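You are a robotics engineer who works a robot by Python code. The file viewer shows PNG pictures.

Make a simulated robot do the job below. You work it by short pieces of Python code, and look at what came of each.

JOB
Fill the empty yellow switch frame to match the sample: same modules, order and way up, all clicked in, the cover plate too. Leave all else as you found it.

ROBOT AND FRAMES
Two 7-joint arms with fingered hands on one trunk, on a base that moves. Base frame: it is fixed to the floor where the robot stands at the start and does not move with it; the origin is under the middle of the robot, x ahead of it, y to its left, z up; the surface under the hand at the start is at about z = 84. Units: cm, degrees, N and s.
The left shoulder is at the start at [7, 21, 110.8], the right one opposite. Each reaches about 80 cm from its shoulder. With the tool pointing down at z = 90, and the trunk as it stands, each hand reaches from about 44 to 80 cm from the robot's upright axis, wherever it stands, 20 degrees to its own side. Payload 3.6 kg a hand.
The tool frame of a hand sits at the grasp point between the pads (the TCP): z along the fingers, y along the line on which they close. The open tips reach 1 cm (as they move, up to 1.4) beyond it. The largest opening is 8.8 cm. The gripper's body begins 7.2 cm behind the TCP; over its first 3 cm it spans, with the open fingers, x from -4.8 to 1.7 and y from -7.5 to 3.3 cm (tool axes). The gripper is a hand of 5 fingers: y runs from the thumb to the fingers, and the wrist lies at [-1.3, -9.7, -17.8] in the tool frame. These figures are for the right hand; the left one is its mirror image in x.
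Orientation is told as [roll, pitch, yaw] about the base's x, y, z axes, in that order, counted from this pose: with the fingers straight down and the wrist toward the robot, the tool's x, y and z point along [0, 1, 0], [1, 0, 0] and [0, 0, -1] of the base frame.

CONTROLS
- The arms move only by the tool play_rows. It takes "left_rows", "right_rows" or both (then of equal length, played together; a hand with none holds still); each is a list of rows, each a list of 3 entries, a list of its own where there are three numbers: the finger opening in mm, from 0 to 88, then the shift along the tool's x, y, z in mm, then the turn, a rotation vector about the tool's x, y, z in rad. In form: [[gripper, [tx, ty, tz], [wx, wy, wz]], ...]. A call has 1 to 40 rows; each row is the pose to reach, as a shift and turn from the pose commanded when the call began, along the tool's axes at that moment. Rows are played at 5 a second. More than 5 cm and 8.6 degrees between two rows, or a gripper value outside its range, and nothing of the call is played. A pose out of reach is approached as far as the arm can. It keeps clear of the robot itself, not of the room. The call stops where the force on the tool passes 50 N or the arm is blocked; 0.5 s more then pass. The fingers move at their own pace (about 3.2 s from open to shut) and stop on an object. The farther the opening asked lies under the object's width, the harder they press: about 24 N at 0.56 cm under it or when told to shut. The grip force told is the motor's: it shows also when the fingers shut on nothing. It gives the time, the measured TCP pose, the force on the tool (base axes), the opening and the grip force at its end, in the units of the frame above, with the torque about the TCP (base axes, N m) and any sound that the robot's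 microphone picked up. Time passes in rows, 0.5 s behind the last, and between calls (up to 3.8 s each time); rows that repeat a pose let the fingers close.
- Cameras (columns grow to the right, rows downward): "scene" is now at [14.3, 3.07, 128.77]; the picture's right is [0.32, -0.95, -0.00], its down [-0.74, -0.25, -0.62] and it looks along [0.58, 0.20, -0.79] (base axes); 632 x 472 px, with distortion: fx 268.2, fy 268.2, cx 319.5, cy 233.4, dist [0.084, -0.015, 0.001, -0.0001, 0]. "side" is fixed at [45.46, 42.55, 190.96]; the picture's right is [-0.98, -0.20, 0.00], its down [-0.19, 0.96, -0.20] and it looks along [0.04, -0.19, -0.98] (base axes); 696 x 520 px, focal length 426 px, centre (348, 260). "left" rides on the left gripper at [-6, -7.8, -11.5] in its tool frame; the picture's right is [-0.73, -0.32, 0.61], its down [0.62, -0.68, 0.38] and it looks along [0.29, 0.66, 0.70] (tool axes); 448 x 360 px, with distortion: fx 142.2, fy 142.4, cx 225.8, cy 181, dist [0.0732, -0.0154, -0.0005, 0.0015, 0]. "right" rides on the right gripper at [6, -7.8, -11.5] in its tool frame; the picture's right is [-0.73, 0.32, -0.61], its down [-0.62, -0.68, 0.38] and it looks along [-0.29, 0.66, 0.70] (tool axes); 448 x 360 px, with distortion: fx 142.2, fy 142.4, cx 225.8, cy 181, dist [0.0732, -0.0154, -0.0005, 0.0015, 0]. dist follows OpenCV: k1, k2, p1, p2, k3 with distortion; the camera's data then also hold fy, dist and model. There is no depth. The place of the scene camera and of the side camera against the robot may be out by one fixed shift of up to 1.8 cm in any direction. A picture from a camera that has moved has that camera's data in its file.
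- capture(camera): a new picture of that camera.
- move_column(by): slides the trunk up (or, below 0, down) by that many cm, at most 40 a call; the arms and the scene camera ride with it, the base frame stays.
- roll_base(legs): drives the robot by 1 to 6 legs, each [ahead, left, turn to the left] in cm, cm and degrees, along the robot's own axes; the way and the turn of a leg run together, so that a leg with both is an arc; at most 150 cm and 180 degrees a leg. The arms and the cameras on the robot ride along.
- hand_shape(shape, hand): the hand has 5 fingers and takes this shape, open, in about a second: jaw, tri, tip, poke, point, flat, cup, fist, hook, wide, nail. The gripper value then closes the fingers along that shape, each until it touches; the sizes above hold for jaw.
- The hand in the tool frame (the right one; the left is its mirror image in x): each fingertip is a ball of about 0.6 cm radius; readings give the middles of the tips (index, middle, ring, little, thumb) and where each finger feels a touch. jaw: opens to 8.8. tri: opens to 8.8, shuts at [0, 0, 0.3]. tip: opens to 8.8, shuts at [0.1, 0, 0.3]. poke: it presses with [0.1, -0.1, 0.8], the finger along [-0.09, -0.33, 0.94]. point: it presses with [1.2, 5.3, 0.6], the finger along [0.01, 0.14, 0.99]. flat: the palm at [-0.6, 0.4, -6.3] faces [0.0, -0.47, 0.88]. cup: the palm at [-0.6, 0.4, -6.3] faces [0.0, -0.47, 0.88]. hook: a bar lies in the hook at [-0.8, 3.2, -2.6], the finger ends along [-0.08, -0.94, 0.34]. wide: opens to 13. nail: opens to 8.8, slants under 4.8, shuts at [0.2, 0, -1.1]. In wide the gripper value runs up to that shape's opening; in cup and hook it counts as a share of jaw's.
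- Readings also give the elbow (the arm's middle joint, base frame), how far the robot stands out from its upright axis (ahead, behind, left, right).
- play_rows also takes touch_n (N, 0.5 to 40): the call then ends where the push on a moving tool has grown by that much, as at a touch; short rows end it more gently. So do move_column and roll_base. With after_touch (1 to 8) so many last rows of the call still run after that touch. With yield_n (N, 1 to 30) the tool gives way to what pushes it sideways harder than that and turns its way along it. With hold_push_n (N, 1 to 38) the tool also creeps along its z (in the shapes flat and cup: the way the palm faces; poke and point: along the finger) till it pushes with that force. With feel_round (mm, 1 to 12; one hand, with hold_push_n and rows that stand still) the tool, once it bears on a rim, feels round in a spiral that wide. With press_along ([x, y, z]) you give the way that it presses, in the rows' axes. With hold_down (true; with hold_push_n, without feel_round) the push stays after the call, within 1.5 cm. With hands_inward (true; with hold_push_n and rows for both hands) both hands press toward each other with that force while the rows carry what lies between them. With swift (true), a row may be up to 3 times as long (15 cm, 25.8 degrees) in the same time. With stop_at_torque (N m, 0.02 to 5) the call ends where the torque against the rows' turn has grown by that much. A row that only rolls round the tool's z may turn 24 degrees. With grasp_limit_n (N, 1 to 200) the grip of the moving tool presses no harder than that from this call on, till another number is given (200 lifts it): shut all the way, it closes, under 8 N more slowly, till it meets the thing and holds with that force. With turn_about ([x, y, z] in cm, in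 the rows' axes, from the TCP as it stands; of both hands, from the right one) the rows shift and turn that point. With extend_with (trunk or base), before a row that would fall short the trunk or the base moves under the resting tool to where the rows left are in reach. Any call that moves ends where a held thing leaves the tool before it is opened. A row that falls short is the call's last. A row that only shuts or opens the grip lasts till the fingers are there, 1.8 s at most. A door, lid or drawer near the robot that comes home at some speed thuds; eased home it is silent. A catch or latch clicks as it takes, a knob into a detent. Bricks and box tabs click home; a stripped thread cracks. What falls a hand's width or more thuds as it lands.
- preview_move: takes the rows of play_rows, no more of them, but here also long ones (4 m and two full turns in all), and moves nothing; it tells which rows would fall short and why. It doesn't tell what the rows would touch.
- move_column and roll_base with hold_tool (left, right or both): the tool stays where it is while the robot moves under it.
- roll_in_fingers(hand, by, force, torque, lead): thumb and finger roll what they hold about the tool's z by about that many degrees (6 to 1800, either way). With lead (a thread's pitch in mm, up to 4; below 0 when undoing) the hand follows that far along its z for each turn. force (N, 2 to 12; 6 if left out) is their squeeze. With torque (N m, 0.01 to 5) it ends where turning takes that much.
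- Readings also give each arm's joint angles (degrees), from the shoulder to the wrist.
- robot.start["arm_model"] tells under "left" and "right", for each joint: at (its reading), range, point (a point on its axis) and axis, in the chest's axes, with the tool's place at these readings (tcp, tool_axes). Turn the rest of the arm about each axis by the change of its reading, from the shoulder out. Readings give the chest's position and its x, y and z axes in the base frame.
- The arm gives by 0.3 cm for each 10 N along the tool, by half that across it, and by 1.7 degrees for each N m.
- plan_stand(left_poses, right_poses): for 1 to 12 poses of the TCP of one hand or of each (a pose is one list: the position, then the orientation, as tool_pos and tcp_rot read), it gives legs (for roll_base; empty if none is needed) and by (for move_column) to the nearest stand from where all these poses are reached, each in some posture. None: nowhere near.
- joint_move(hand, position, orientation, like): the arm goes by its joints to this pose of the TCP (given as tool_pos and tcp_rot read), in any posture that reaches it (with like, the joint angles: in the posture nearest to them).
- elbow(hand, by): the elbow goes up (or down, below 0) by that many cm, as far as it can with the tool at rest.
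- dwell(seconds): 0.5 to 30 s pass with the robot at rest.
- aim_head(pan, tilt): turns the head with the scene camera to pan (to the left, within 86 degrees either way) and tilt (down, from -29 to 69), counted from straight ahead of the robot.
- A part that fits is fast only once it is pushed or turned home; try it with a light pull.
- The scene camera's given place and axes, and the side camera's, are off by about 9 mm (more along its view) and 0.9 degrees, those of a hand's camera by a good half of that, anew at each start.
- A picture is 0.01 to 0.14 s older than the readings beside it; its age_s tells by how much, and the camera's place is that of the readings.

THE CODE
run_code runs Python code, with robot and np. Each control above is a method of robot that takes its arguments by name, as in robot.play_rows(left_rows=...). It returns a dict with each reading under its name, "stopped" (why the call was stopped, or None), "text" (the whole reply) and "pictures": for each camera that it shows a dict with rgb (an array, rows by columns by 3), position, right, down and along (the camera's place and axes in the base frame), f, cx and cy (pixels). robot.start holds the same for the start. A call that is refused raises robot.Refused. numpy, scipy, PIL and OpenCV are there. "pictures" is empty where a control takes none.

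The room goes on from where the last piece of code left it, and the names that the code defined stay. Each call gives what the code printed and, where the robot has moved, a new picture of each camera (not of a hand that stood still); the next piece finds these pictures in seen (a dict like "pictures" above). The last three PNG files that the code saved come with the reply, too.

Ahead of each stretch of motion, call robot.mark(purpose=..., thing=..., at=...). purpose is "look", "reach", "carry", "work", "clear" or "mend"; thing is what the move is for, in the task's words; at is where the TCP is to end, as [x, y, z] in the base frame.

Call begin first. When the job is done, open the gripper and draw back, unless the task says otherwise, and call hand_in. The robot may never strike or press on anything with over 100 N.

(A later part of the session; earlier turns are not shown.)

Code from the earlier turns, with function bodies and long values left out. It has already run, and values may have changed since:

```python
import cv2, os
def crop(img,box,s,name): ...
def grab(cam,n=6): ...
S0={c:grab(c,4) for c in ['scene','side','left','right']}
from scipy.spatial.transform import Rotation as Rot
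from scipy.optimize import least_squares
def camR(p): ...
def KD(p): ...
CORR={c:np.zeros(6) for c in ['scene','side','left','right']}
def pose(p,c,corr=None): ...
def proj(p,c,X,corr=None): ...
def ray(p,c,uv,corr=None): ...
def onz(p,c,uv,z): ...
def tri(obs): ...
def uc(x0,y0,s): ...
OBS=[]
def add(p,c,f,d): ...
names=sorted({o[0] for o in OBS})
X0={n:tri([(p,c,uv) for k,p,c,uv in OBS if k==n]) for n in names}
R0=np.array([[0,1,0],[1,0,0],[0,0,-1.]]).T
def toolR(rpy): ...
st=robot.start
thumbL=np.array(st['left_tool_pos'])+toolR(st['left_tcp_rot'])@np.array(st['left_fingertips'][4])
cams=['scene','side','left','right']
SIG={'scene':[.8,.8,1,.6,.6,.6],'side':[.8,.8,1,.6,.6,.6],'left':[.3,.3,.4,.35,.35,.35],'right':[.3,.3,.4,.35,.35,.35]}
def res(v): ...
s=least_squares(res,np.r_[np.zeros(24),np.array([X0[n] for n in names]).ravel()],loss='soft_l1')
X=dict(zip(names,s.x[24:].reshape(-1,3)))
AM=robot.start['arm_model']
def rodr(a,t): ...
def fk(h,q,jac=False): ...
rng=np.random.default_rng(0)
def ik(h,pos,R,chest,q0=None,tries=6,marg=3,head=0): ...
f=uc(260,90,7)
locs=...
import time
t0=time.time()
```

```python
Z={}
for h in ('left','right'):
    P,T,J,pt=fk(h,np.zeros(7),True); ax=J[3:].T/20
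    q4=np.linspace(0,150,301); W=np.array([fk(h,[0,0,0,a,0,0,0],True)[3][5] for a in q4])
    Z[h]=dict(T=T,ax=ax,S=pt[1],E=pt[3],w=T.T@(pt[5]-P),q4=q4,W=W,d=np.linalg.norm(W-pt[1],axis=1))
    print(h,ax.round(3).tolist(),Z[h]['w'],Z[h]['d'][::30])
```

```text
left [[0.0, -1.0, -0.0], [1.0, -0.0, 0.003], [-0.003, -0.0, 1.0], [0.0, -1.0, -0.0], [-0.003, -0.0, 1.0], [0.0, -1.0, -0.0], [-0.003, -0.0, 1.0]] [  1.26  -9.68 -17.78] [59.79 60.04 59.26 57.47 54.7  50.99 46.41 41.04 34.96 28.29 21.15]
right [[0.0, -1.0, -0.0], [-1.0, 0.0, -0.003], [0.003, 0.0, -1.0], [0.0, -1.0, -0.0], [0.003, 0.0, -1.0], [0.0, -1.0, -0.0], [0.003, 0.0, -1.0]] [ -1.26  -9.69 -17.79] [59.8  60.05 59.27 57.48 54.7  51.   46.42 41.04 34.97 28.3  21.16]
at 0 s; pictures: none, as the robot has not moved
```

```python
import warnings; warnings.filterwarnings('ignore')
PSI=np.radians(np.arange(0,360,4))
def aik(h,pos,R,chest,head=0):
    z=Z[h]; sg=1 if h=='left' else -1
    Rz=rodr([0,0,1],np.radians(head)); pos=Rz.T@(np.array(pos)-chest); R=Rz.T@R
    W=pos+R@z['w']; v=W-z['S']; d=np.linalg.norm(v)
    if d>59.5 or d<22: return None
    q4=np.interp(-d,-z['d'][30:],z['q4'][30:]); w0=np.array([np.interp(q4,z['q4'],z['W'][:,i]) for i in range(3)])-z['S']
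    a=np.cross(w0,v); A=rodr(a/np.linalg.norm(a),np.arctan2(np.linalg.norm(a),w0@v))
    Rs=Rot.from_rotvec(PSI[:,None]*v/d).as_matrix()@A
    E=z['S']+Rs@(z['E']-z['S'])
    e=Rot.from_matrix(Rs).as_euler('YXZ',degrees=True)*[-1,sg,sg]
    Rw=np.transpose(Rs@rodr([0,-1,0],np.radians(q4)),(0,2,1))@R@z['T'].T
    g=Rot.from_matrix(Rw).as_euler('ZYZ',degrees=True)*[sg,-1,sg]
    wrap=lambda x:(x+180)%360-180
    Qn=np.c_[e,np.full(len(e),q4),g]; Qp=Qn.copy(); Qp[:,4]=wrap(Qp[:,4]+180);Qp[:,6]=wrap(Qp[:,6]+180);Qp[:,5]*=-1
    return Qp,Qn,E,d
def margin(h,pos,R,chest,head=0,br=0,full=False):
    o=aik(h,pos,R,chest,head)
    if o is None: return (-99,None,None) if full else -99
    lo,hi=np.array(AM[h]['range']).T; Q=o[br];E=o[2]; sg=1 if h=='left' else -1
    m=np.minimum(Q-lo,hi-Q).min(1); m=np.minimum(m,(60-o[3])*3); m[(sg*E[:,1]<8)|(E[:,2]+chest[2]<96)|(E[:,2]>10)]=-99
    i=m.argmax(); return (m[i],Q[i],E[i]) if full else m[i]
bay=lambda k:np.array([49.8,31.05,0])+(3.5-k)*2.2*np.array([-np.sin(np.radians(5)),np.cos(np.radians(5)),0])
def task(a,ya,b,yb):
    a=np.array(a,float);L=[(a,ya)]
    for t in np.linspace(0,1,4): L.append((np.r_[(a+(b-a)*t)[:2],97],ya+(yb-ya)*t))
    return L+[(np.r_[b[:2],91.5],yb)]
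T=dict(fan=task(locs['fan'],-73,bay(1),5),white=task(locs['white'],-31,bay(2),5),green=task(locs['green'],25,bay(3.5),5),blue=task(locs['blue'],130,bay(5),5),
 redN=task(locs['red'],85,bay(6),-85),redL=task(locs['red'],175,bay(6),5),redL2=task(locs['red'],-5,bay(6),185),redN2=task(locs['red'],-95,bay(6),95),greenF=task(locs['green'],205,bay(3.5),5),greenF2=task(locs['green'],25,bay(3.5),185))
print(list(T))
out=[]
for bx in (6,10,14,18):
  for by in (18,24,30,36):
    for dz in (10,18,26):
      ch=np.array([bx+.37,by+.11,110.8+dz])
      for br in (0,1):
        m=[min(margin('right',p,toolR([0,0,y]),ch,0,br) for p,y in L) for L in T.values()]
        out.append((min(min(m[:4]),max(m[4:8])),bx,by,dz,br,np.round(m).astype(int)))
for o in sorted(out,key=lambda o:-o[0])[:30]: print(o)
print([o for o in sorted(out,key=lambda o:-o[0]) if o[4]==0][:5])
```

```text
['fan', 'white', 'green', 'blue', 'redN', 'redL', 'redL2', 'redN2', 'greenF', 'greenF2']
(np.float64(8.840908069988345), 10, 30, 26, 1, array([  9,  10,  11,  11,  -6, -99,   9,   5,   6,   9]))
(np.float64(6.936931062085222), 10, 24, 26, 1, array([  9,   8,  10,  12,  -4, -99,   7,   2,   9,   2]))
(np.float64(6.50254801498258), 14, 36, 26, 1, array([  7,   9,   7,  10,   2, -99,  13,   5,   4,  14]))
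(np.float64(5.144750056288629), 14, 30, 26, 1, array([  5,   8,   6,   9,  -1, -99,  14,   4,   8,   8]))
(np.float64(4.59036397792795), 14, 24, 26, 1, array([  6,   7,   5,   8,  -5, -99,  12,   4,   9,   5]))
(np.float64(4.501063437390343), 6, 36, 18, 0, array([  5,  15,   8,   5,   5, -99,   4,   3,  -1,   4]))
(np.float64(4.309485241693778), 6, 30, 18, 0, array([ 11,  13,   7,   8,   4, -99,   4,   2,   2,   2]))
(np.float64(4.0721392378498535), 6, 36, 18, 1, array([  5,  15,   8,   5,  -1, -99,   4,   3,  -1,   4]))
(np.float64(3.6812219356237392), 6, 30, 18, 1, array([ 11,  13,   7,   8,   2, -99,   4,   2,   2,   2]))
(np.float64(3.6148368005902327), 10, 36, 26, 1, array([  4,  10,  11,  11,  -6, -99,  11,   6,   4,  11]))
(np.float64(3.106973009352913), 18, 36, 26, 1, array([ 8,  8,  3,  9,  4,  3, 15,  3,  5, 10]))
(np.float64(2.419446407870254), 6, 24, 18, 0, array([ 11,  13,   4,  13,   2, -99,   1,  -1,   5,  -5]))
(np.float64(2.419446407870254), 6, 24, 18, 1, array([ 11,  14,   4,  13,   2, -99,   1,  -1,   5,  -5]))
(np.float64(2.085197330172633), 14, 18, 26, 1, array([  2,   4,   4,   9, -16, -99,   7,   2,   7, -99]))
(np.float64(1.562673000328516), 18, 30, 26, 1, array([ 5,  8,  2,  8,  4,  3, 17,  0,  7,  4]))
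(np.float64(1.3370942648303128), 10, 36, 18, 0, array([  9,  10,   1,   7,   5, -99,   8,   3,  -2,   6]))
(np.float64(1.3370942648303128), 10, 36, 18, 1, array([  9,  10,   1,   7,  -7, -99,   8,   3,  -2,   8]))
(np.float64(0.7012034949131873), 18, 24, 26, 1, array([ 4,  6,  1,  9,  1,  2, 16,  0,  8,  1]))
(np.float64(-0.2503616451402024), 10, 30, 18, 0, array([  8,   9,   0,   8,   5, -99,   9,   2,   3,   1]))
(np.float64(-0.2503616451402024), 10, 30, 18, 1, array([  8,   9,   0,   8,  -4, -99,   9,   2,   3,   1]))
(np.float64(-0.7071334434816094), 6, 30, 10, 0, array([  7,  11,   0,   0, -12, -99,  -1,  -1,  -8,  -2]))
(np.float64(-0.7071334434816094), 6, 30, 10, 1, array([  7,  11,   0,   0, -12, -99,  -1,  -1,  -8,  -2]))
(np.float64(-2.3614906456192273), 10, 24, 18, 0, array([  8,   8,  -2,  11,   3, -99,   7,   1,   7,  -2]))
(np.float64(-2.3614906456192273), 10, 24, 18, 1, array([  8,  10,  -2,  11,  -4, -99,   7,   1,   7,  -2]))
(np.float64(-2.5852178775015346), 6, 24, 10, 0, array([  8,  10,  -3,   7, -10, -99,  -3,  -3,  -6,  -6]))
(np.float64(-2.614481606155323), 10, 30, 26, 0, array([  9,   2,  -3,   7,   4, -99,   6,   5,   6,   9]))
(np.float64(-2.8989831465564464), 10, 18, 18, 1, array([  4,   7,  -3,  13, -15, -99,   3,  -1,   9, -99]))
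(np.float64(-3.0178295482346016), 6, 24, 10, 1, array([  8,  10,  -3,   7, -10, -99,  -4,  -3,  -6,  -7]))
(np.float64(-3.20691772762963), 18, 18, 26, 1, array([ -3,   2,   0,   6, -17, -99,  11,   1,   4,   0]))
(np.float64(-3.526391042611806), 10, 18, 26, 1, array([  5,   7,   9,  12, -20, -99,  -4, -99,  10, -99]))
[(np.float64(4.501063437390343), 6, 36, 18, 0, array([  5,  15,   8,   5,   5, -99,   4,   3,  -1,   4])), (np.float64(4.309485241693778), 6, 30, 18, 0, array([ 11,  13,   7,   8,   4, -99,   4,   2,   2,   2])), (np.float64(2.419446407870254), 6, 24, 18, 0, array([ 11,  13,   4,  13,   2, -99,   1,  -1,   5,  -5])), (np.float64(1.3370942648303128), 10, 36, 18, 0, array([  9,  10,   1,   7,   5, -99,   8,   3,  -2,   6])), (np.float64(-0.2503616451402024), 10, 30, 18, 0, array([  8,   9,   0,   8,   5, -99,   9,   2,   3,   1]))]
at 0 s; pictures: none, as the robot has not moved
```

```python
T2={k:T[k] for k in ('fan','white','green','blue','redN','redL2','greenF','greenF2')}
T2['greenF3']=task(locs['green'],-65,bay(3.5),95)
PL=task(locs['plate'],4,bay(3.5),5)
out=[]
for hd in (-15,0,15):
 for bx in (4,7,10):
  for by in (28,32,36):
    for dz in (18,21,24):
        ch=np.array([bx+.37,by+.11,110.8+dz])
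        m=[min(margin('right',p,toolR([0,0,y]),ch,hd,0) for p,y in L) for L in T2.values()]
        ml=min(margin('left',p,toolR([0,0,y]),ch,hd,1) for p,y in PL)
        out.append((round(min(min(m[:5]),ml),1),hd,bx,by,dz,np.round(m).astype(int),round(ml)))
print(list(T2))
for o in sorted(out,key=lambda o:-o[0])[:16]: print(o)
```

```text
['fan', 'white', 'green', 'blue', 'redN', 'redL2', 'greenF', 'greenF2', 'greenF3']
(np.float64(4.6), 0, 7, 28, 18, array([11, 12,  5,  9,  5,  4,  4,  3, -2]), 5)
(np.float64(4.3), 0, 7, 32, 21, array([ 8, 13,  6,  8,  4,  5,  4,  5, -3]), 8)
(np.float64(3.9), 0, 7, 36, 21, array([ 4, 10,  4,  5,  4,  6,  2,  6, -3]), 6)
(np.float64(3.8), 0, 4, 28, 18, array([ 8, 15, 10,  9,  4, -1,  2, -5,  1]), 10)
(np.float64(3.8), 0, 7, 32, 18, array([11, 12,  5,  6,  5,  6,  2,  4, -4]), 4)
(np.float64(3.7), 0, 7, 28, 21, array([10, 11,  4, 14,  5,  5,  5,  2, -2]), 8)
(np.float64(3.6), 15, 4, 28, 21, array([ 7,  9,  4, 10,  4,  8,  2,  7, -7]), 18)
(np.float64(2.4), 0, 4, 32, 18, array([ 4, 16, 11,  6,  2,  1,  1,  0, -1]), 9)
(np.float64(2.4), 0, 10, 32, 21, array([ 8,  9,  2,  8,  5,  9,  3,  7, -6]), 3)
(np.float64(1.9), 15, 4, 32, 18, array([ 8, 11,  2,  9,  3,  6,  7,  5, -7]), 15)
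(np.float64(1.8), 0, 7, 36, 18, array([ 8, 13,  6,  6,  5,  5,  0,  6, -4]), 2)
(np.float64(1.8), 15, 4, 36, 18, array([ 9, 11,  4,  4,  2,  5,  8,  7, -1]), 10)
(np.float64(1.3), 15, 4, 32, 21, array([ 9,  8,  1,  5,  3,  8,  6,  8, -5]), 15)
(np.float64(1.2), 0, 7, 32, 24, array([ 4,  9,  1,  7,  2,  6,  5,  4, -3]), 9)
(np.float64(1.1), 15, 4, 28, 18, array([ 7,  9,  1, 10,  4,  6,  2,  3, -8]), 19)
(np.float64(0.7), 15, 4, 36, 21, array([ 6,  6,  1,  1,  2,  7,  4,  8, -3]), 11)
at 0 s; pictures: none, as the robot has not moved
```

```python
def show(r,hs=('right',)):
    print('t',r['time'],'stopped',r['stopped'])
    for h in hs: print(h,{k[len(h)+1:]:v for k,v in r.items() if k.startswith(h)})
    print({k:v for k,v in r.items() if not k.startswith(('left','right')) and k not in('text','pictures','time','stopped','stands out','chest axes')})
robot.mark(purpose='reach',thing='red bell module',at=[61.5,10,109])
r=robot.roll_base(legs=[[6.5,30,0]]); show(r,('left','right'))
r=robot.aim_head(pan=-10,tilt=55); LAST=r
S1={c:grab(c,4) for c in cams}; RD1=r
```

```text
t 2.5 stopped None
left {'tool_pos': [57.45, 54.67, 100.83], 'tcp_rot': [-0.1, 0.2, 0.1], 'ft_force': [0.0, -0.5, 0.4], 'torque': [0.02, -0.03, 0.04], 'width': 8.79, 'grasp_force': 0.1, 'shape': 'jaw', 'fingertips': [[-0.51, 4.97, 0.17], [0.89, 5.04, 0.35], [2.3, 4.97, 0.02], [3.52, 4.8, -1.58], [-0.01, -5.0, 0.08]], 'joint angles': [91.4, 64.9, -76.0, 118.8, 68.1, -80.9, 53.8], 'elbow': [28.77, 76.83, 111.99]}
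right {'tool_pos': [61.36, 9.87, 109.04], 'tcp_rot': [0.0, 0.3, 0.0], 'ft_force': [0.1, 0.4, -0.8], 'torque': [0.0, -0.05, -0.01], 'width': 8.76, 'grasp_force': 0.0, 'shape': 'jaw', 'fingertips': [[0.53, 4.92, 0.23], [-0.94, 4.99, 0.29], [-2.26, 4.96, 0.05], [-3.54, 4.78, -1.62], [-0.05, -5.01, 0.08]], 'joint angles': [114.6, 50.8, -91.8, 104.4, -100.5, 81.0, -125.3], 'elbow': [33.19, -13.43, 119.84]}
{'trunk travel left (down, up)': [-64.4, 29.6], 'robot x, y, heading': [6.55, 29.53, 0.5], 'chest position': [6.7, 29.65, 110.79], 'head pan, tilt': [18.7, 51.7]}
at 4 s; pictures: scene, right, left, side
```

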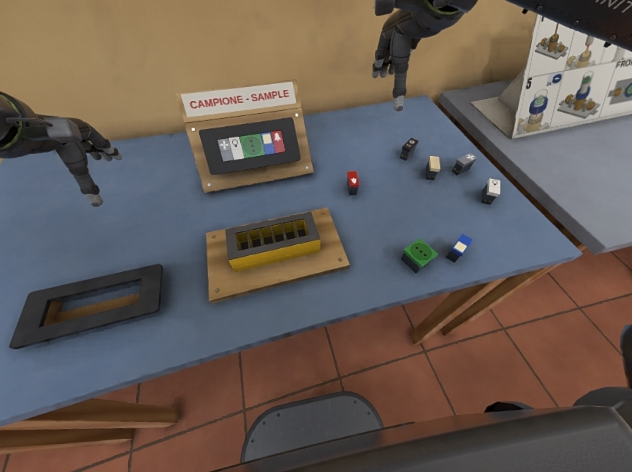

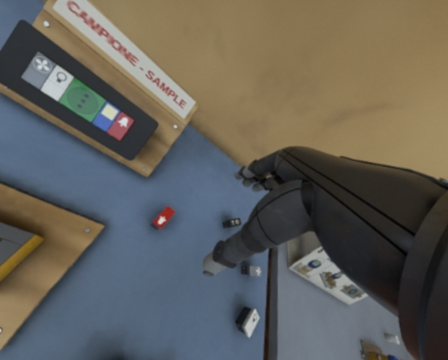

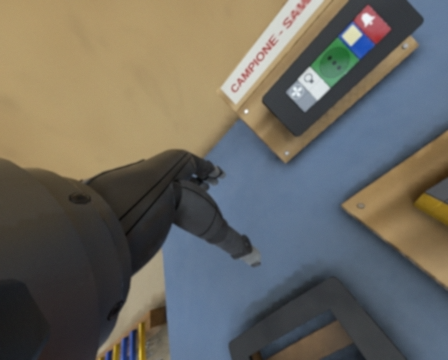

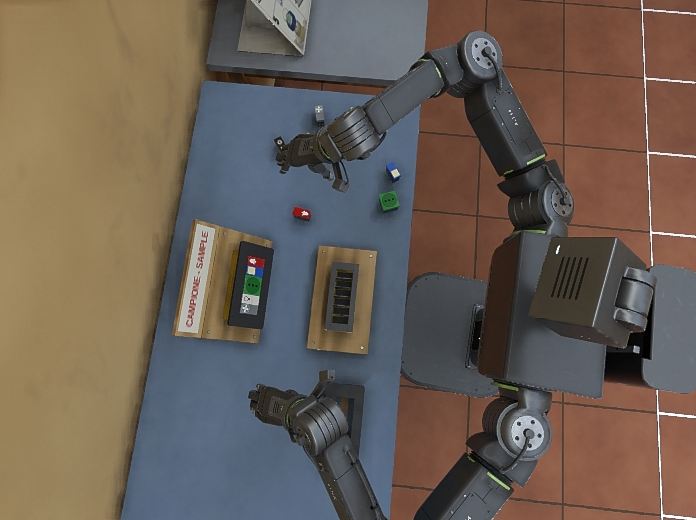

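```python
crop(S1['right']['rgb'],(0,10,190,190),5,'a.png')
crop(S1['left']['rgb'],(230,0,448,230),4.5,'b.png')
crop(S1['scene']['rgb'],(195,195,360,310),7,'c.png')
```

```text
at 4 s; pictures: a.png, b.png, c.png
```

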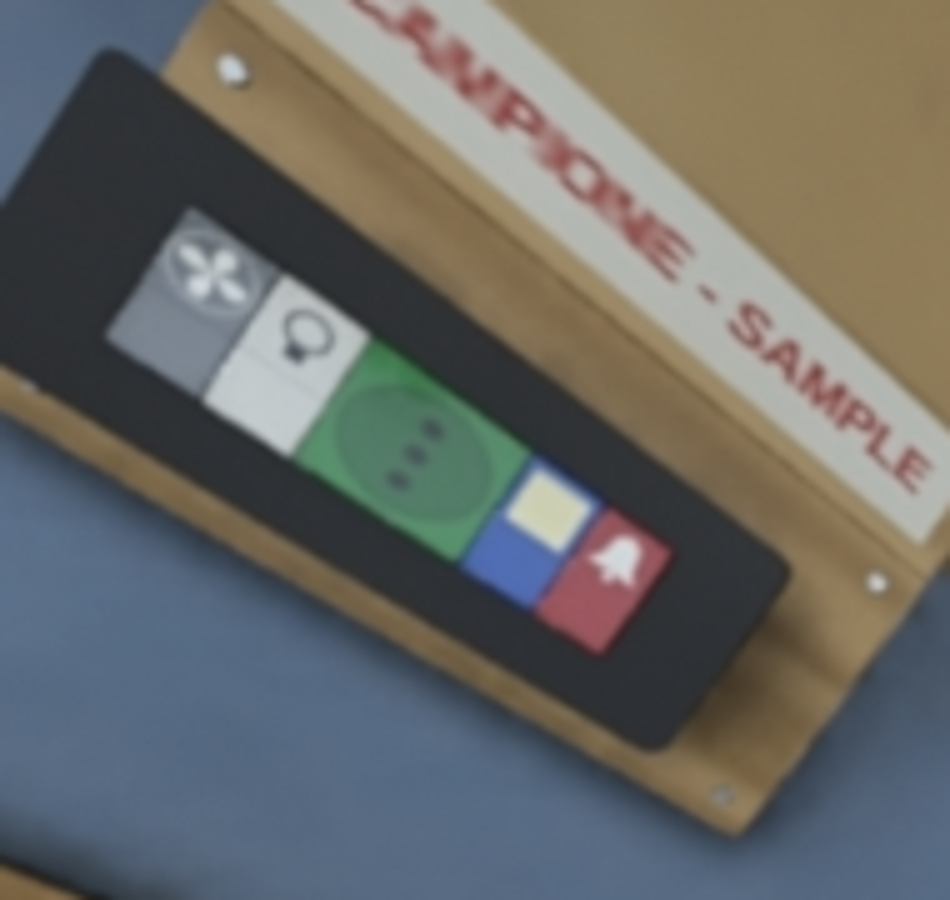

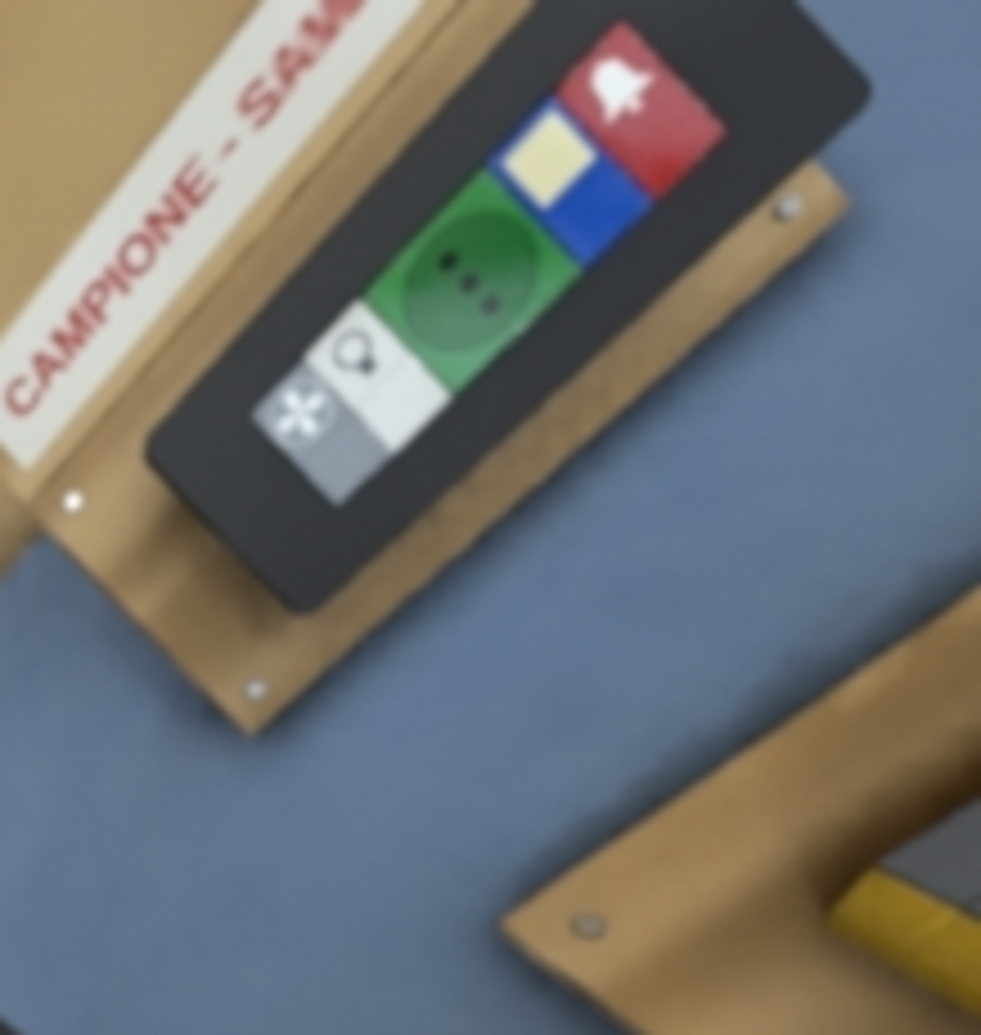

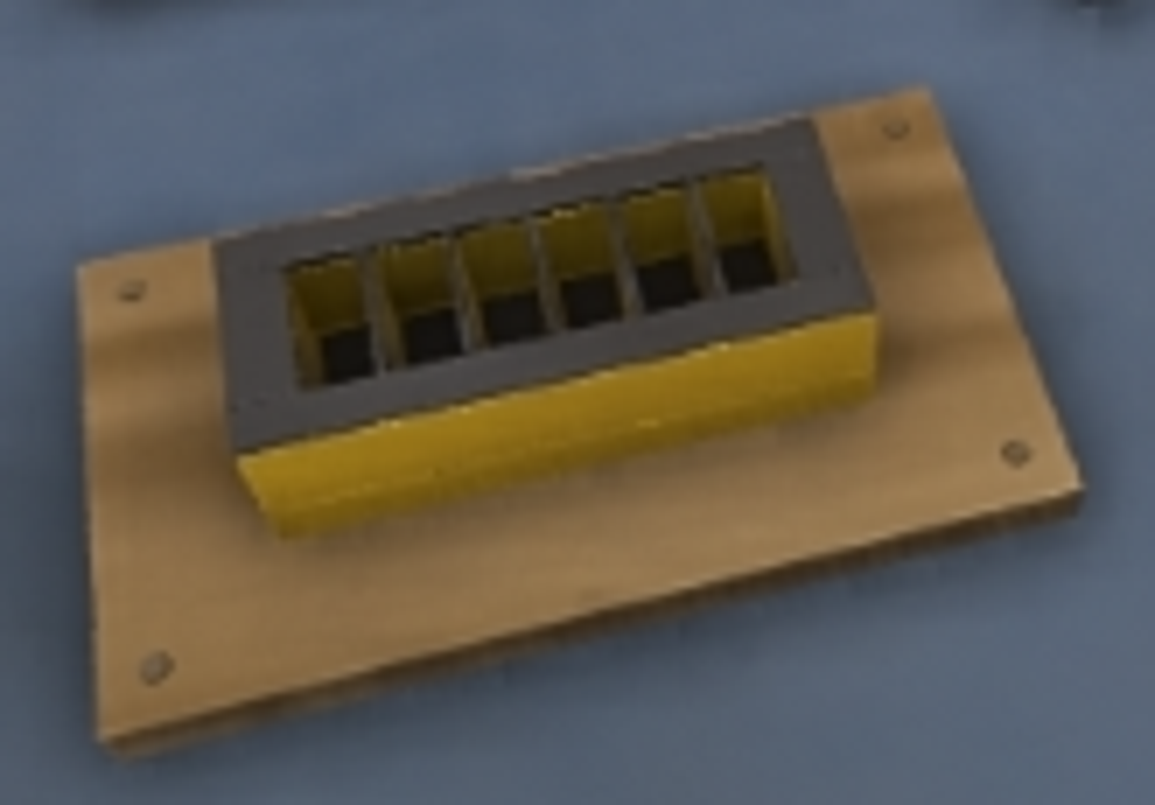

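```python
crop(S1['scene']['rgb'],(335,85,515,285),5,'d.png')
crop(S1['side']['rgb'],(295,238,390,362),8,'e.png')
crop(S1['right']['rgb'],(0,170,280,360),4,'f.png')
```

```text
at 4 s; pictures: d.png, e.png, f.png
```

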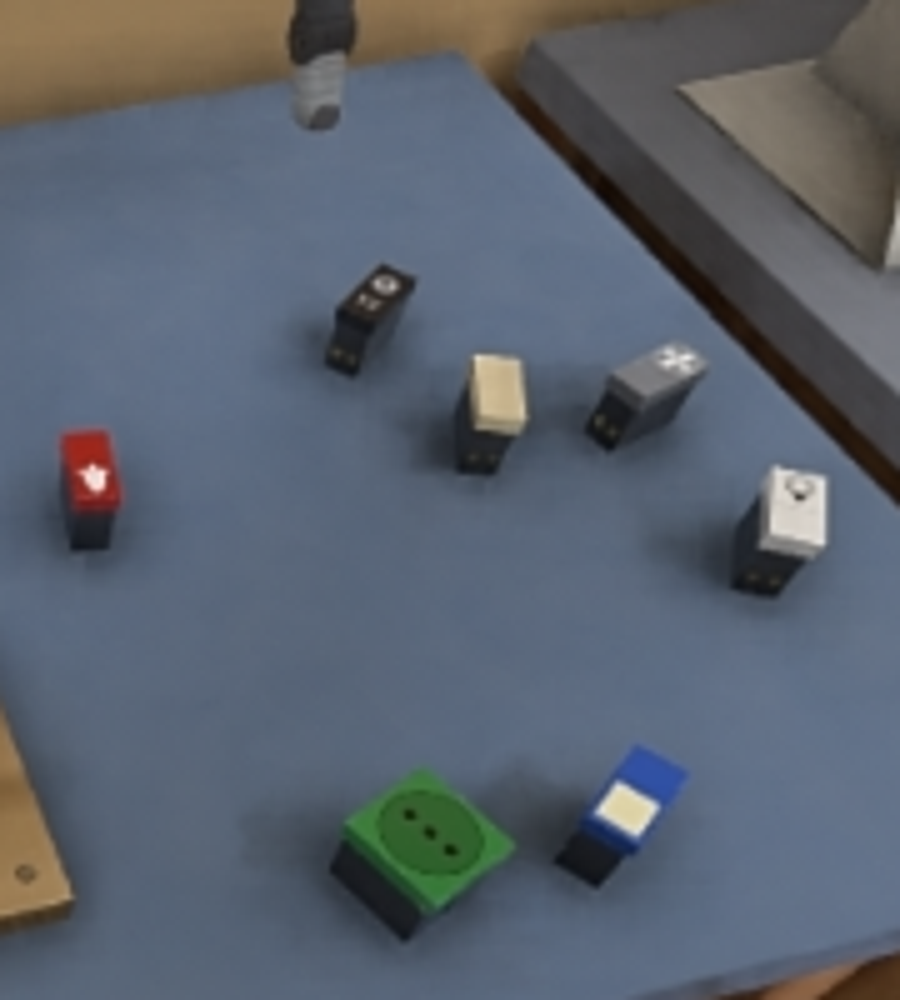

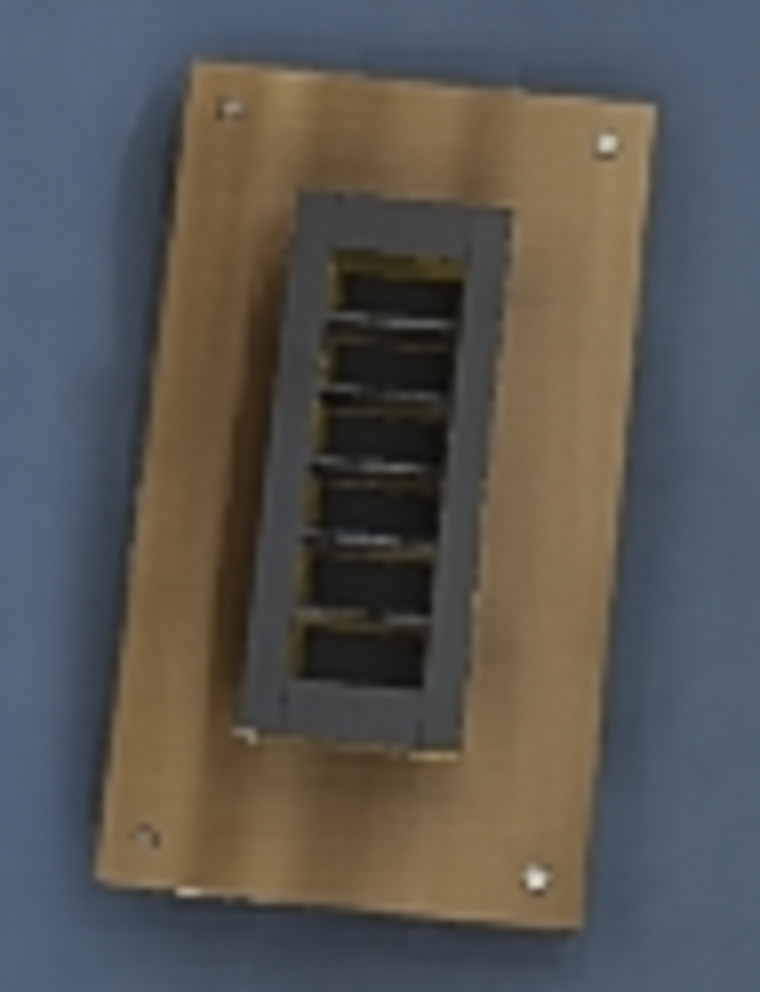

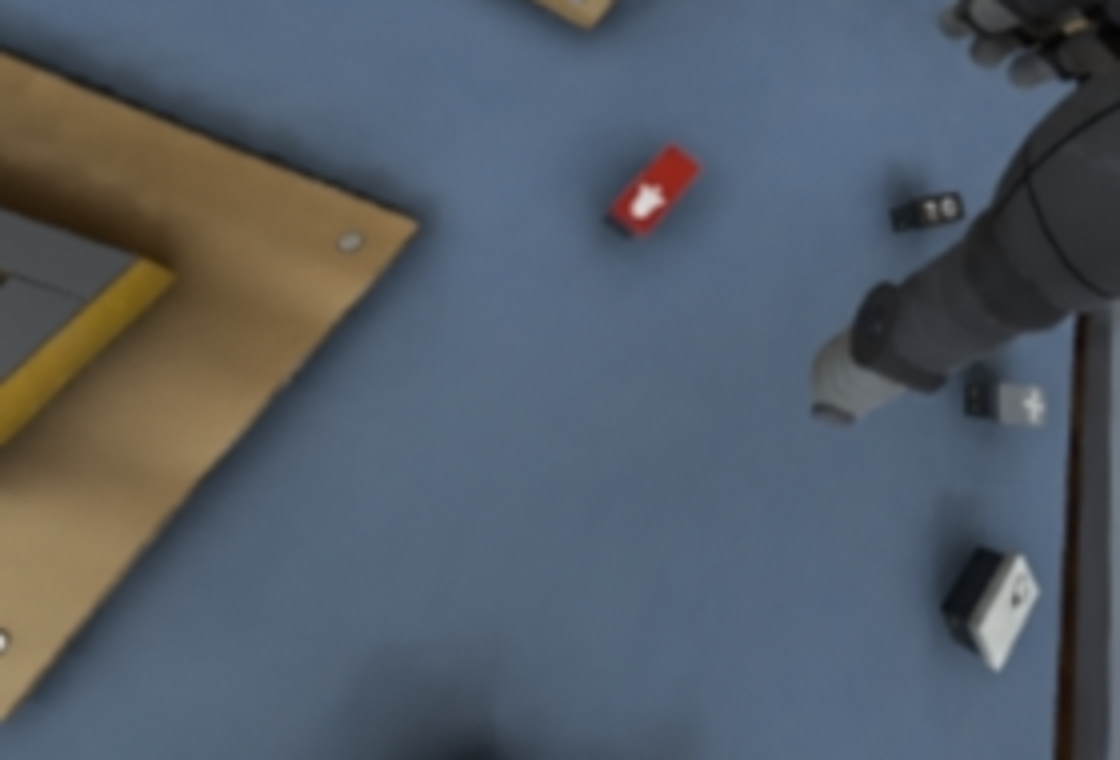

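```python
add(S1['right'],'right',uc(0,10,5),dict(STL=(232,70),STR=(876,582),SS=(721,796),sbell=(617,561),sfan=(211,272),sg=(416,455),spil=(548,508),sBR=(738,838)))
add(S1['left'],'left',uc(230,0,4.5),dict(STL=(72,501),SBL=(256,690),SS=(788,208),sbell=(618,87),sfan=(301,411),sg=(469,282),spil=(549,158),sBR=(851,203),Bfl=(498,925),Sfl=(588,926),Ffl=(872,868)))
add(S0['left'],'left',uc(180,0,4),dict(STR=(130,477),sbell=(97,596),sBR=(289,606)))
add(S0['side'],'side',uc(165,205,5),dict(STR=(298,143),STL=(219,636),SBL=(447,657),sbell=(438,281),sfan=(402,517),sg=(439,402),spil=(431,328)))
add(S1['scene'],'scene',uc(195,195,7),dict(Ffl=(210,240),Ffr=(810,115),Fnr=(877,309),Fnl=(235,455),Ofl=(281,265),Ofr=(766,165),Onr=(800,282),Onl=(300,392),Bfl=(76,265),Bfr=(928,85),Bnr=(1084,488),Bnl=(97,742),Sfl=(132,290),Sfr=(896,127),Snr=(1015,452),Snl=(156,667)))
add(S1['scene'],'scene',uc(335,85,5),dict(bell=(94,478),Rfl=(61,433),Rfr=(108,430),tv=(385,285),Cfl=(472,354),Cfr=(521,357),Cnr=(526,421),Cnl=(475,419),fan=(678,359),Lfl=(776,465),Lfr=(828,473),Lnr=(825,545),Lnl=(768,535),gc=(430,832),gf=(410,814),gn=(450,850),pil=(627,809)))
add(S1['side'],'side',uc(295,238,8),dict(Ffr=(299,188),Fnr=(513,208),Fnl=(461,751),Ffl=(240,729),Ofr=(333,247),Onr=(467,259),Onl=(422,690),Ofl=(288,677),Bfr=(194,57),Bnr=(657,101),Bnl=(582,926),Bfl=(95,880),Sfr=(229,108),Snr=(606,144),Snl=(535,878),Sfl=(144,837)))
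add(S1['right'],'right',uc(0,170,4),dict(Bfr=(419,223),Sfr=(349,242),Ffr=(141,257),Ofr=(10,274),bell=(647,202),Rfl=(674,145),Rfr=(702,167),Rnr=(641,237),Rnl=(610,212),tv=(947,207),fan=(1032,404)))
def tip(r,h,i): return np.array(r[h+'_tool_pos'])+toolR(r[h+'_tcp_rot'])@np.array(r[h+'_fingertips'][i])
FIX=[(thumbL,S0['scene'],'scene',uc(170,160,7)(612,118)),(tip(RD1,'right',4),S1['scene'],'scene',uc(335,85,5)(318,106))]
SIG['scene']=[1.2,1.2,1.3,.6,.6,.6];SIG['side']=[1.2,1.2,1.3,.6,.6,.6]
def bundle():
    global X
    names=sorted({o[0] for o in OBS}); pics=list({id(o[1]):o[1] for o in OBS if o[2]!='side'})
    X0={n:tri([(p,c,uv) for k,p,c,uv in OBS if k==n]) for n in names}
    G={}
    for k,p,c,uv in OBS: G.setdefault(id(p),(p,c,[],[])); G[id(p)][2].append(names.index(k)); G[id(p)][3].append(uv)
    n0=24+6*len(pics)
    def res(v):
        corr={c:v[6*i:6*i+6] for i,c in enumerate(cams)}; XX=v[n0:].reshape(-1,3); d=dict(zip(pics,v[24:n0].reshape(-1,6)))
        r=[((proj(p,c,XX[ii],{c:corr[c]+d.get(i,0)})-np.array(uv))/.3).ravel() for i,(p,c,ii,uv) in G.items()]
        r+=[corr[c]/SIG[c] for c in cams]+[x/[.05,.05,.05,.1,.1,.1] for x in d.values()]
        r+=[(proj(p,c,P,corr)[0]-uv)/1. for P,p,c,uv in FIX]
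        return np.concatenate(r)
    s=least_squares(res,np.r_[np.concatenate([CORR[c] for c in cams]),np.zeros(n0-24),np.array([X0[n] for n in names]).ravel()],loss='soft_l1')
    sd=np.sqrt(np.diag(np.linalg.inv(s.jac.T@s.jac)))
    for i,c in enumerate(cams): CORR[c]=s.x[6*i:6*i+6]; print(c,CORR[c],sd[6*i:6*i+6])
    print(s.x[24:n0].reshape(-1,6))
    X=dict(zip(names,s.x[n0:].reshape(-1,3)))
    for n,e in zip(names,sd[n0:].reshape(-1,3)): print(n,X[n],e)
    print(np.sqrt(np.mean(s.fun[:2*len(OBS)]**2))*.3,s.fun[-4:])
bundle()
for h in ('left','right'):
  for S,r in ((S0,st),(S1,RD1)):
    R=toolR(r[h+'_tcp_rot']); print(h,R.T@(S[h]['position']-r[h+'_tool_pos']),(R.T@camR(S[h])).T.round(3).tolist())
```

```text
scene [ 0.07 -1.59 -2.51  0.14  0.57 -0.04] [0.18 0.22 0.25 0.23 0.18 0.16]
side [-0.16 -0.22 -1.18  0.12 -0.22  0.31] [0.49 0.35 0.29 0.19 0.27 0.14]
left [-0.27 -0.07 -0.57 -0.34  0.14 -0.07] [0.15 0.15 0.24 0.23 0.2  0.17]
right [-0.43  0.16  0.53  0.18  0.01  0.01] [0.17 0.17 0.24 0.21 0.22 0.16]
[[ 0.02 -0.01 -0.01 -0.01  0.04 -0.04]
 [ 0.    0.02 -0.01 -0.05  0.    0.06]
 [-0.01 -0.01  0.02  0.01  0.03 -0.02]
 [ 0.    0.01 -0.01  0.01 -0.03  0.03]
 [-0.01 -0.02  0.    0.02  0.01 -0.07]
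 [-0.01  0.02  0.   -0.01 -0.    0.03]]
Bfl [56.06 44.8  85.53] [0.23 0.14 0.24]
Bfr [58.52 18.92 85.63] [0.22 0.13 0.22]
Bnl [41.21 43.36 85.42] [0.23 0.15 0.25]
Bnr [43.63 17.49 85.5 ] [0.22 0.14 0.24]
Cfl [68.44 -8.27 87.83] [0.23 0.14 0.23]
Cfr [ 67.63 -10.17  88.04] [0.23 0.14 0.23]
Cnl [64.19 -6.75 87.71] [0.23 0.14 0.23]
Cnr [63.37 -8.62 88.  ] [0.23 0.14 0.22]
Ffl [52.38 39.66 90.32] [0.22 0.14 0.22]
Ffr [53.92 23.34 90.42] [0.21 0.12 0.21]
Fnl [45.82 38.98 90.33] [0.22 0.14 0.23]
Fnr [47.35 22.74 90.42] [0.22 0.13 0.22]
Lfl [ 58.52 -17.97  88.06] [0.24 0.15 0.25]
Lfr [ 57.47 -19.74  88.12] [0.24 0.15 0.25]
Lnl [ 54.72 -15.65  87.91] [0.23 0.14 0.24]
Lnr [ 53.69 -17.45  88.04] [0.23 0.15 0.24]
Ofl [51.28 37.84 90.46] [0.22 0.14 0.22]
Ofr [52.45 24.96 90.61] [0.21 0.13 0.21]
Onl [47.29 37.42 90.42] [0.22 0.14 0.22]
Onr [48.44 24.55 90.6 ] [0.22 0.13 0.22]
Rfl [66.7  12.56 87.83] [0.22 0.13 0.21]
Rfr [66.52 10.52 87.81] [0.22 0.13 0.21]
Rnl [62.28 12.95 87.77] [0.22 0.13 0.22]
Rnr [62.07 10.95 87.84] [0.22 0.13 0.21]
SBL [69.22 44.57 86.22] [0.26 0.15 0.3 ]
SS [71.34 21.66 86.41] [0.23 0.14 0.22]
STL [77.63 45.45 94.92] [0.24 0.15 0.22]
STR [79.85 22.52 94.96] [0.24 0.14 0.24]
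Sfl [54.79 43.17 85.67] [0.23 0.14 0.24]
Sfr [56.94 20.31 85.8 ] [0.22 0.13 0.22]
Snl [42.8  42.1  85.66] [0.23 0.15 0.24]
Snr [44.96 19.14 85.75] [0.22 0.13 0.22]
Wfl [45.69 67.82 86.76] [0.26 0.21 0.29]
Wfr [46.72 54.37 87.  ] [0.25 0.18 0.26]
Wnl [41.18 67.35 86.76] [0.26 0.21 0.3 ]
Wnr [42.42 53.98 86.74] [0.25 0.18 0.28]
bell [63.46 11.88 87.93] [0.22 0.13 0.21]
fan [ 66.07 -17.35  88.02] [0.24 0.15 0.25]
gc [42.98  4.26 87.85] [0.22 0.14 0.22]
gf [43.85  4.66 87.82] [0.22 0.14 0.22]
gn [42.09  3.85 87.87] [0.22 0.14 0.23]
pil [42.71 -3.3  87.87] [0.22 0.14 0.23]
sBR [70.73 20.04 85.26] [0.23 0.14 0.24]
sbell [71.63 27.78 95.43] [0.22 0.13 0.21]
sfan [70.61 38.71 95.48] [0.22 0.14 0.21]
sg [70.45 33.16 94.75] [0.22 0.13 0.21]
spil [71.41 29.97 95.47] [0.22 0.13 0.21]
tv [74.28 -6.02 87.94] [0.24 0.14 0.23]
0.24279387980017392 [-0.22 -1.42 -0.23  0.37]
left [ -5.94  -7.58 -11.42] [[-0.727, -0.322, 0.607], [0.623, -0.681, 0.385], [0.289, 0.658, 0.696]]
left [ -5.73  -7.7  -11.36] [[-0.727, -0.323, 0.606], [0.623, -0.682, 0.383], [0.29, 0.656, 0.697]]
right [  6.1   -7.85 -11.42] [[-0.726, 0.323, -0.607], [-0.624, -0.68, 0.384], [-0.289, 0.658, 0.696]]
right [  6.16  -7.74 -11.6 ] [[-0.725, 0.322, -0.609], [-0.625, -0.68, 0.385], [-0.29, 0.659, 0.694]]
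at 4 s; pictures: none, as the robot has not moved
```

```python
robot.mark(purpose='reach',thing='red bell module',at=[64.4,11.7,87.5])
r=robot.move_column(by=20,hold_tool='both'); show(r,('left','right'))
r=robot.hand_shape(shape='tri',hand='right'); show(r); LAST=r
print(r['text'])
```

```text
t 7.3 stopped None
left {'tool_pos': [57.4, 54.61, 100.8], 'tcp_rot': [0.0, 0.2, 0.1], 'ft_force': [0.3, 0.9, 0.1], 'torque': [0.02, -0.01, 0.04], 'width': 8.79, 'grasp_force': 0.0, 'shape': 'jaw', 'fingertips': [[-0.51, 4.97, 0.17], [0.89, 5.04, 0.35], [2.3, 4.97, 0.02], [3.52, 4.8, -1.58], [-0.01, -5.0, 0.08]], 'joint angles': [70.0, 64.2, -89.0, 116.3, 40.3, -59.6, 66.2], 'elbow': [28.24, 76.77, 124.9]}
right {'tool_pos': [61.25, 9.61, 109.02], 'tcp_rot': [0.0, 0.3, 0.0], 'ft_force': [-0.3, 0.6, 0.4], 'torque': [-0.01, 0.03, -0.01], 'width': 8.76, 'grasp_force': 0.1, 'shape': 'jaw', 'fingertips': [[0.53, 4.92, 0.23], [-0.94, 4.99, 0.29], [-2.26, 4.96, 0.05], [-3.54, 4.78, -1.62], [-0.05, -5.01, 0.08]], 'joint angles': [95.2, 53.8, -103.2, 112.4, -125.3, 63.7, -110.6], 'elbow': [33.93, -14.25, 131.98]}
{'trunk travel left (down, up)': [-84.4, 9.6], 'robot x, y, heading': [6.55, 29.52, 0.5], 'chest position': [6.59, 29.52, 130.61], 'head pan, tilt': [-10.0, 55.0]}
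t 8.2 stopped None
right {'tool_pos': [61.25, 9.62, 109.06], 'tcp_rot': [0.0, 0.3, 0.0], 'ft_force': [-0.2, 0.4, -0.3], 'torque': [0.0, -0.02, -0.01], 'width': 8.63, 'grasp_force': 0.1, 'shape': 'tri', 'fingertips': [[0.72, 4.81, 0.2], [-0.75, 4.99, 0.27], [-2.05, -0.59, -4.25], [-3.08, -0.7, -4.6], [-0.05, -5.01, 0.08]], 'joint angles': [95.2, 53.8, -103.1, 112.4, -125.3, 63.7, -110.6], 'elbow': [33.93, -14.25, 131.98]}
{'trunk travel left (down, up)': [-84.4, 9.6], 'robot x, y, heading': [6.55, 29.52, 0.5], 'chest position': [6.6, 29.52, 130.6], 'head pan, tilt': [-10.0, 55.0]}
time: 8.2
left_tool_pos: [57.49, 54.54, 100.91]
left_tcp_rot: [0.0, 0.1, 0.1]
left_ft_force: [-0.6, -0.9, 0.1]
left_torque: [0.01, 0.0, 0.01]
left_width: 8.79
left_grasp_force: 0.1
left_shape: jaw
left_fingertips: [[-0.51, 4.97, 0.17], [0.89, 5.04, 0.35], [2.3, 4.97, 0.02], [3.52, 4.8, -1.58], [-0.01, -5.0, 0.08]]
left_joint angles: [70.1, 64.2, -88.9, 116.3, 40.4, -59.7, 66.2]
left_elbow: [28.32, 76.72, 125.1]
right_tool_pos: [61.25, 9.62, 109.06]
right_tcp_rot: [0.0, 0.3, 0.0]
right_ft_force: [-0.2, 0.4, -0.3]
right_torque: [0.0, -0.02, -0.01]
right_width: 8.63
right_grasp_force: 0.1
right_shape: tri
right_fingertips: [[0.72, 4.81, 0.2], [-0.75, 4.99, 0.27], [-2.05, -0.59, -4.25], [-3.08, -0.7, -4.6], [-0.05, -5.01, 0.08]]
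right_joint angles: [95.2, 53.8, -103.1, 112.4, -125.3, 63.7, -110.6]
right_elbow: [33.93, -14.25, 131.98]
trunk travel left (down, up): [-84.4, 9.6]
robot x, y, heading: [6.55, 29.52, 0.5]
stands out: [61.3, 26.7, 54.0, 51.0]
chest position: [6.6, 29.52, 130.6]
chest axes: [[1.0, 0.001, -0.0027], [-0.001, 1.0, -0.0002], [0.0027, 0.0002, 1.0]]
head pan, tilt: [-10.0, 55.0]
at 8 s; pictures: scene, side
```

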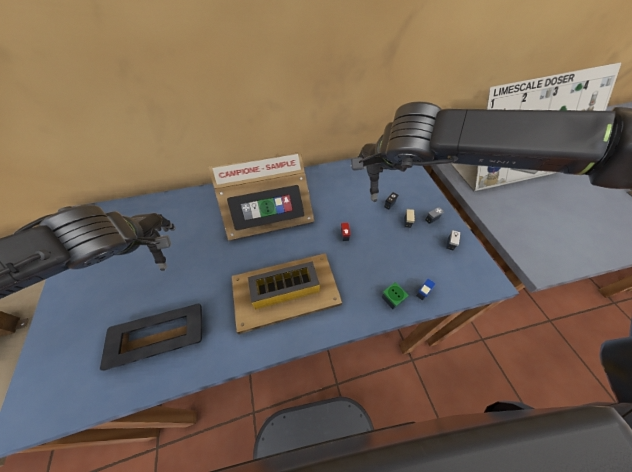

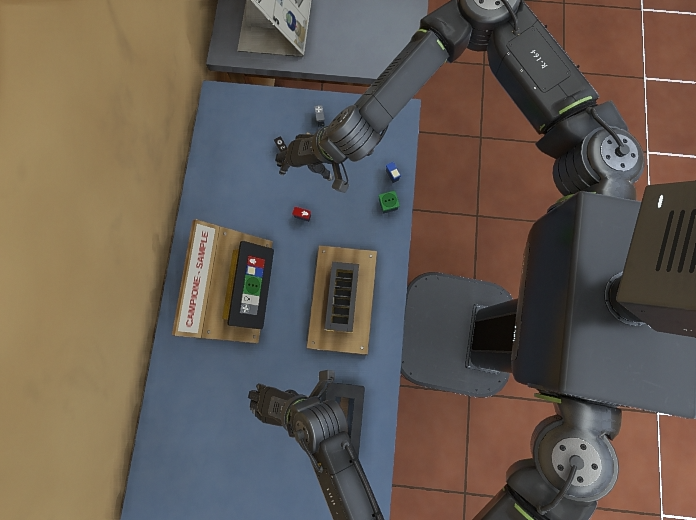

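```python
def orth(M): U,_,Vt=np.linalg.svd(M); return U@Vt
RTC={'right':orth(np.array([[-0.7262,0.3225,-0.6072],[-0.6238,-0.6808,0.3843],[-0.2895,0.6578,0.6957]]).T)}
RTC['left']=orth(np.array([[-0.7262,-0.3225,0.6072],[0.6238,-0.6808,0.3843],[0.2895,0.6578,0.6957]]).T)
PTC={'right':np.array([6,-7.8,-11.5]),'left':np.array([-6,-7.8,-11.5])}
def toolfrom(p,h):
    R=camR(p)@RTC[h].T; return np.array(p['position'])-R@PTC[h],R
def now(h): return toolfrom(robot.capture(camera=h)['pictures'][h],h)
def rpy(R): return Rot.from_matrix(R@R0.T).as_euler('xyz',degrees=True)
def row(P,R,p,Rt,g): return [float(g),(10*R.T@(np.array(p)-P)).tolist(),Rot.from_matrix(R.T@Rt).as_rotvec().tolist()]
GR={'left':88,'right':88}
def mkrows(h,wps,v=3.0,w=8.0,blend=0.,n=None,start=None):
    """wps: [x,y,z,roll,pitch,yaw,grip]; eased, corners rounded"""
    P,R=start or now(h); W=np.array([np.r_[P,rpy(R),GR[h]]]+[np.array(x,float) for x in wps])
    W[0,5]+=360*np.round((W[1,5]-W[0,5])/360) if abs(W[1,5]-W[0,5])>270 else 0
    d=np.maximum(np.maximum(np.linalg.norm(np.diff(W[:,:3],axis=0),axis=1)/v,np.linalg.norm(np.diff(W[:,3:6],axis=0),axis=1)/w),1e-3)
    s=np.r_[0,np.cumsum(d)]; k=max(blend,1.5)
    N=n or int(np.ceil(s[-1]+k)); out=[]
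    for t in np.linspace(0,s[-1]+k,N+1)[1:]:
        tt=np.linspace(t-k,t,21); x=np.array([np.interp(tt,s,W[:,j]).mean() for j in range(7)])
        out.append(row(P,R,x[:3],toolR(x[3:6]),np.clip(x[6],0,130)))
    return out
def go(h,wps,v=3.0,w=8.0,blend=0.,n=None,hold=0,**kw):
    global LAST
    rows=mkrows(h,wps,v,w,blend,n); rows+=[rows[-1]]*hold
    r=robot.play_rows(**{h+'_rows':rows},**kw); GR[h]=wps[-1][6]; LAST=r; brief(r,h); return r
STD=set(robot.start)
def brief(r,h):
    P,R=now(h)
    print('t',r['time'],'stop',r['stopped'],'| pos',r[h+'_tool_pos'],P,'rot',r[h+'_tcp_rot'],rpy(R),'F',r[h+'_ft_force'],'T',r[h+'_torque'],'w',r[h+'_width'],'g',r[h+'_grasp_force'],'q',r[h+'_joint angles'],'tips',r[h+'_fingertips'],'chest',r['chest position'],{k:v for k,v in r.items() if k not in STD})
def prev(h,wps):
    P,R=now(h); r=robot.preview_move(**{h+'_rows':[row(P,R,x[:3],toolR(x[3:6]),50) for x in wps]}); print(r['text'])
print(now('right')[0],rpy(now('right')[1]))
prev('right',[[64.4,11.7,94,0,0,85],[64.4,11.7,87.5,0,0,85],[64.4,11.7,94,0,0,80],[57,18,96,0,0,0],[50.4,25.6,96,0,0,-84.7],[50.4,25.6,91.3,0,0,-84.7]])
prev('right',[[64.4,11.7,94,0,0,-5],[64.4,11.7,87.5,0,0,-5],[64.4,11.7,94,0,0,0],[57,18,96,0,0,90],[50.4,25.6,96,0,0,185.3],[50.4,25.6,91.3,0,0,185.3]])
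CH=np.array(LAST['chest position'])
for p,y in (([64.4,11.7,87.5],85),([50.4,25.6,96],-85),([50.4,25.6,91.3],-85),([50.4,25.6,96],185)): print(margin('right',p,toolR([0,0,y]),CH,full=True))
```

```text
[ 61.35   9.77 109.18] [-0.08  0.18  0.03]
right hand would fall short: row 1, 2, 3, 4 (row 1: joint 7 at its end (1 is at the shoulder); short by 8.1 cm and 44.0 degrees; another posture of the arm reaches the last pose; with extend_with the robot looks for a place from which the rows are in reach)
right fingertips at the last pose, as now bent (base frame): [[51.4, 20.7, 91.1], [50.0, 20.5, 91.0], [48.1, 25.9, 95.5], [47.1, 25.9, 95.9], [49.8, 30.5, 91.2]]
right hand would fall short: row 4, 5 (row 4: joint 7 at its end (1 is at the shoulder); short by 4.3 cm and 40.0 degrees; another posture of the arm reaches the last pose; with extend_with the robot looks for a place from which the rows are in reach)
right fingertips at the last pose, as now bent (base frame): [[45.4, 24.4, 91.1], [45.2, 25.8, 91.0], [50.6, 27.7, 95.5], [50.6, 28.7, 95.9], [55.2, 26.0, 91.2]]
(np.float64(6.666907173820377), array([ 77.22,  -9.82, 129.86,  42.97, 100.27,  73.3 ,  49.18]), array([ 36.13, -18.1 ,  -8.61]))
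(np.float64(5.5248817731766025), array([ 104.03,  -11.48, -140.87,   87.87,  -73.87,   75.48,   -9.25]), array([ 36.06, -13.11,   4.96]))
(np.float64(4.01946710354656), array([  94.49,  -10.71, -140.39,   81.9 ,  -80.85,   76.98,   -8.09]), array([ 36.57, -13.49,   0.05]))
(np.float64(4.116958343262382), array([  97.53,   -2.56, -142.88,   66.59,  -27.46,   76.46,   32.9 ]), array([ 37.31, -17.89,   1.66]))
at 8 s; pictures: scene, side
```

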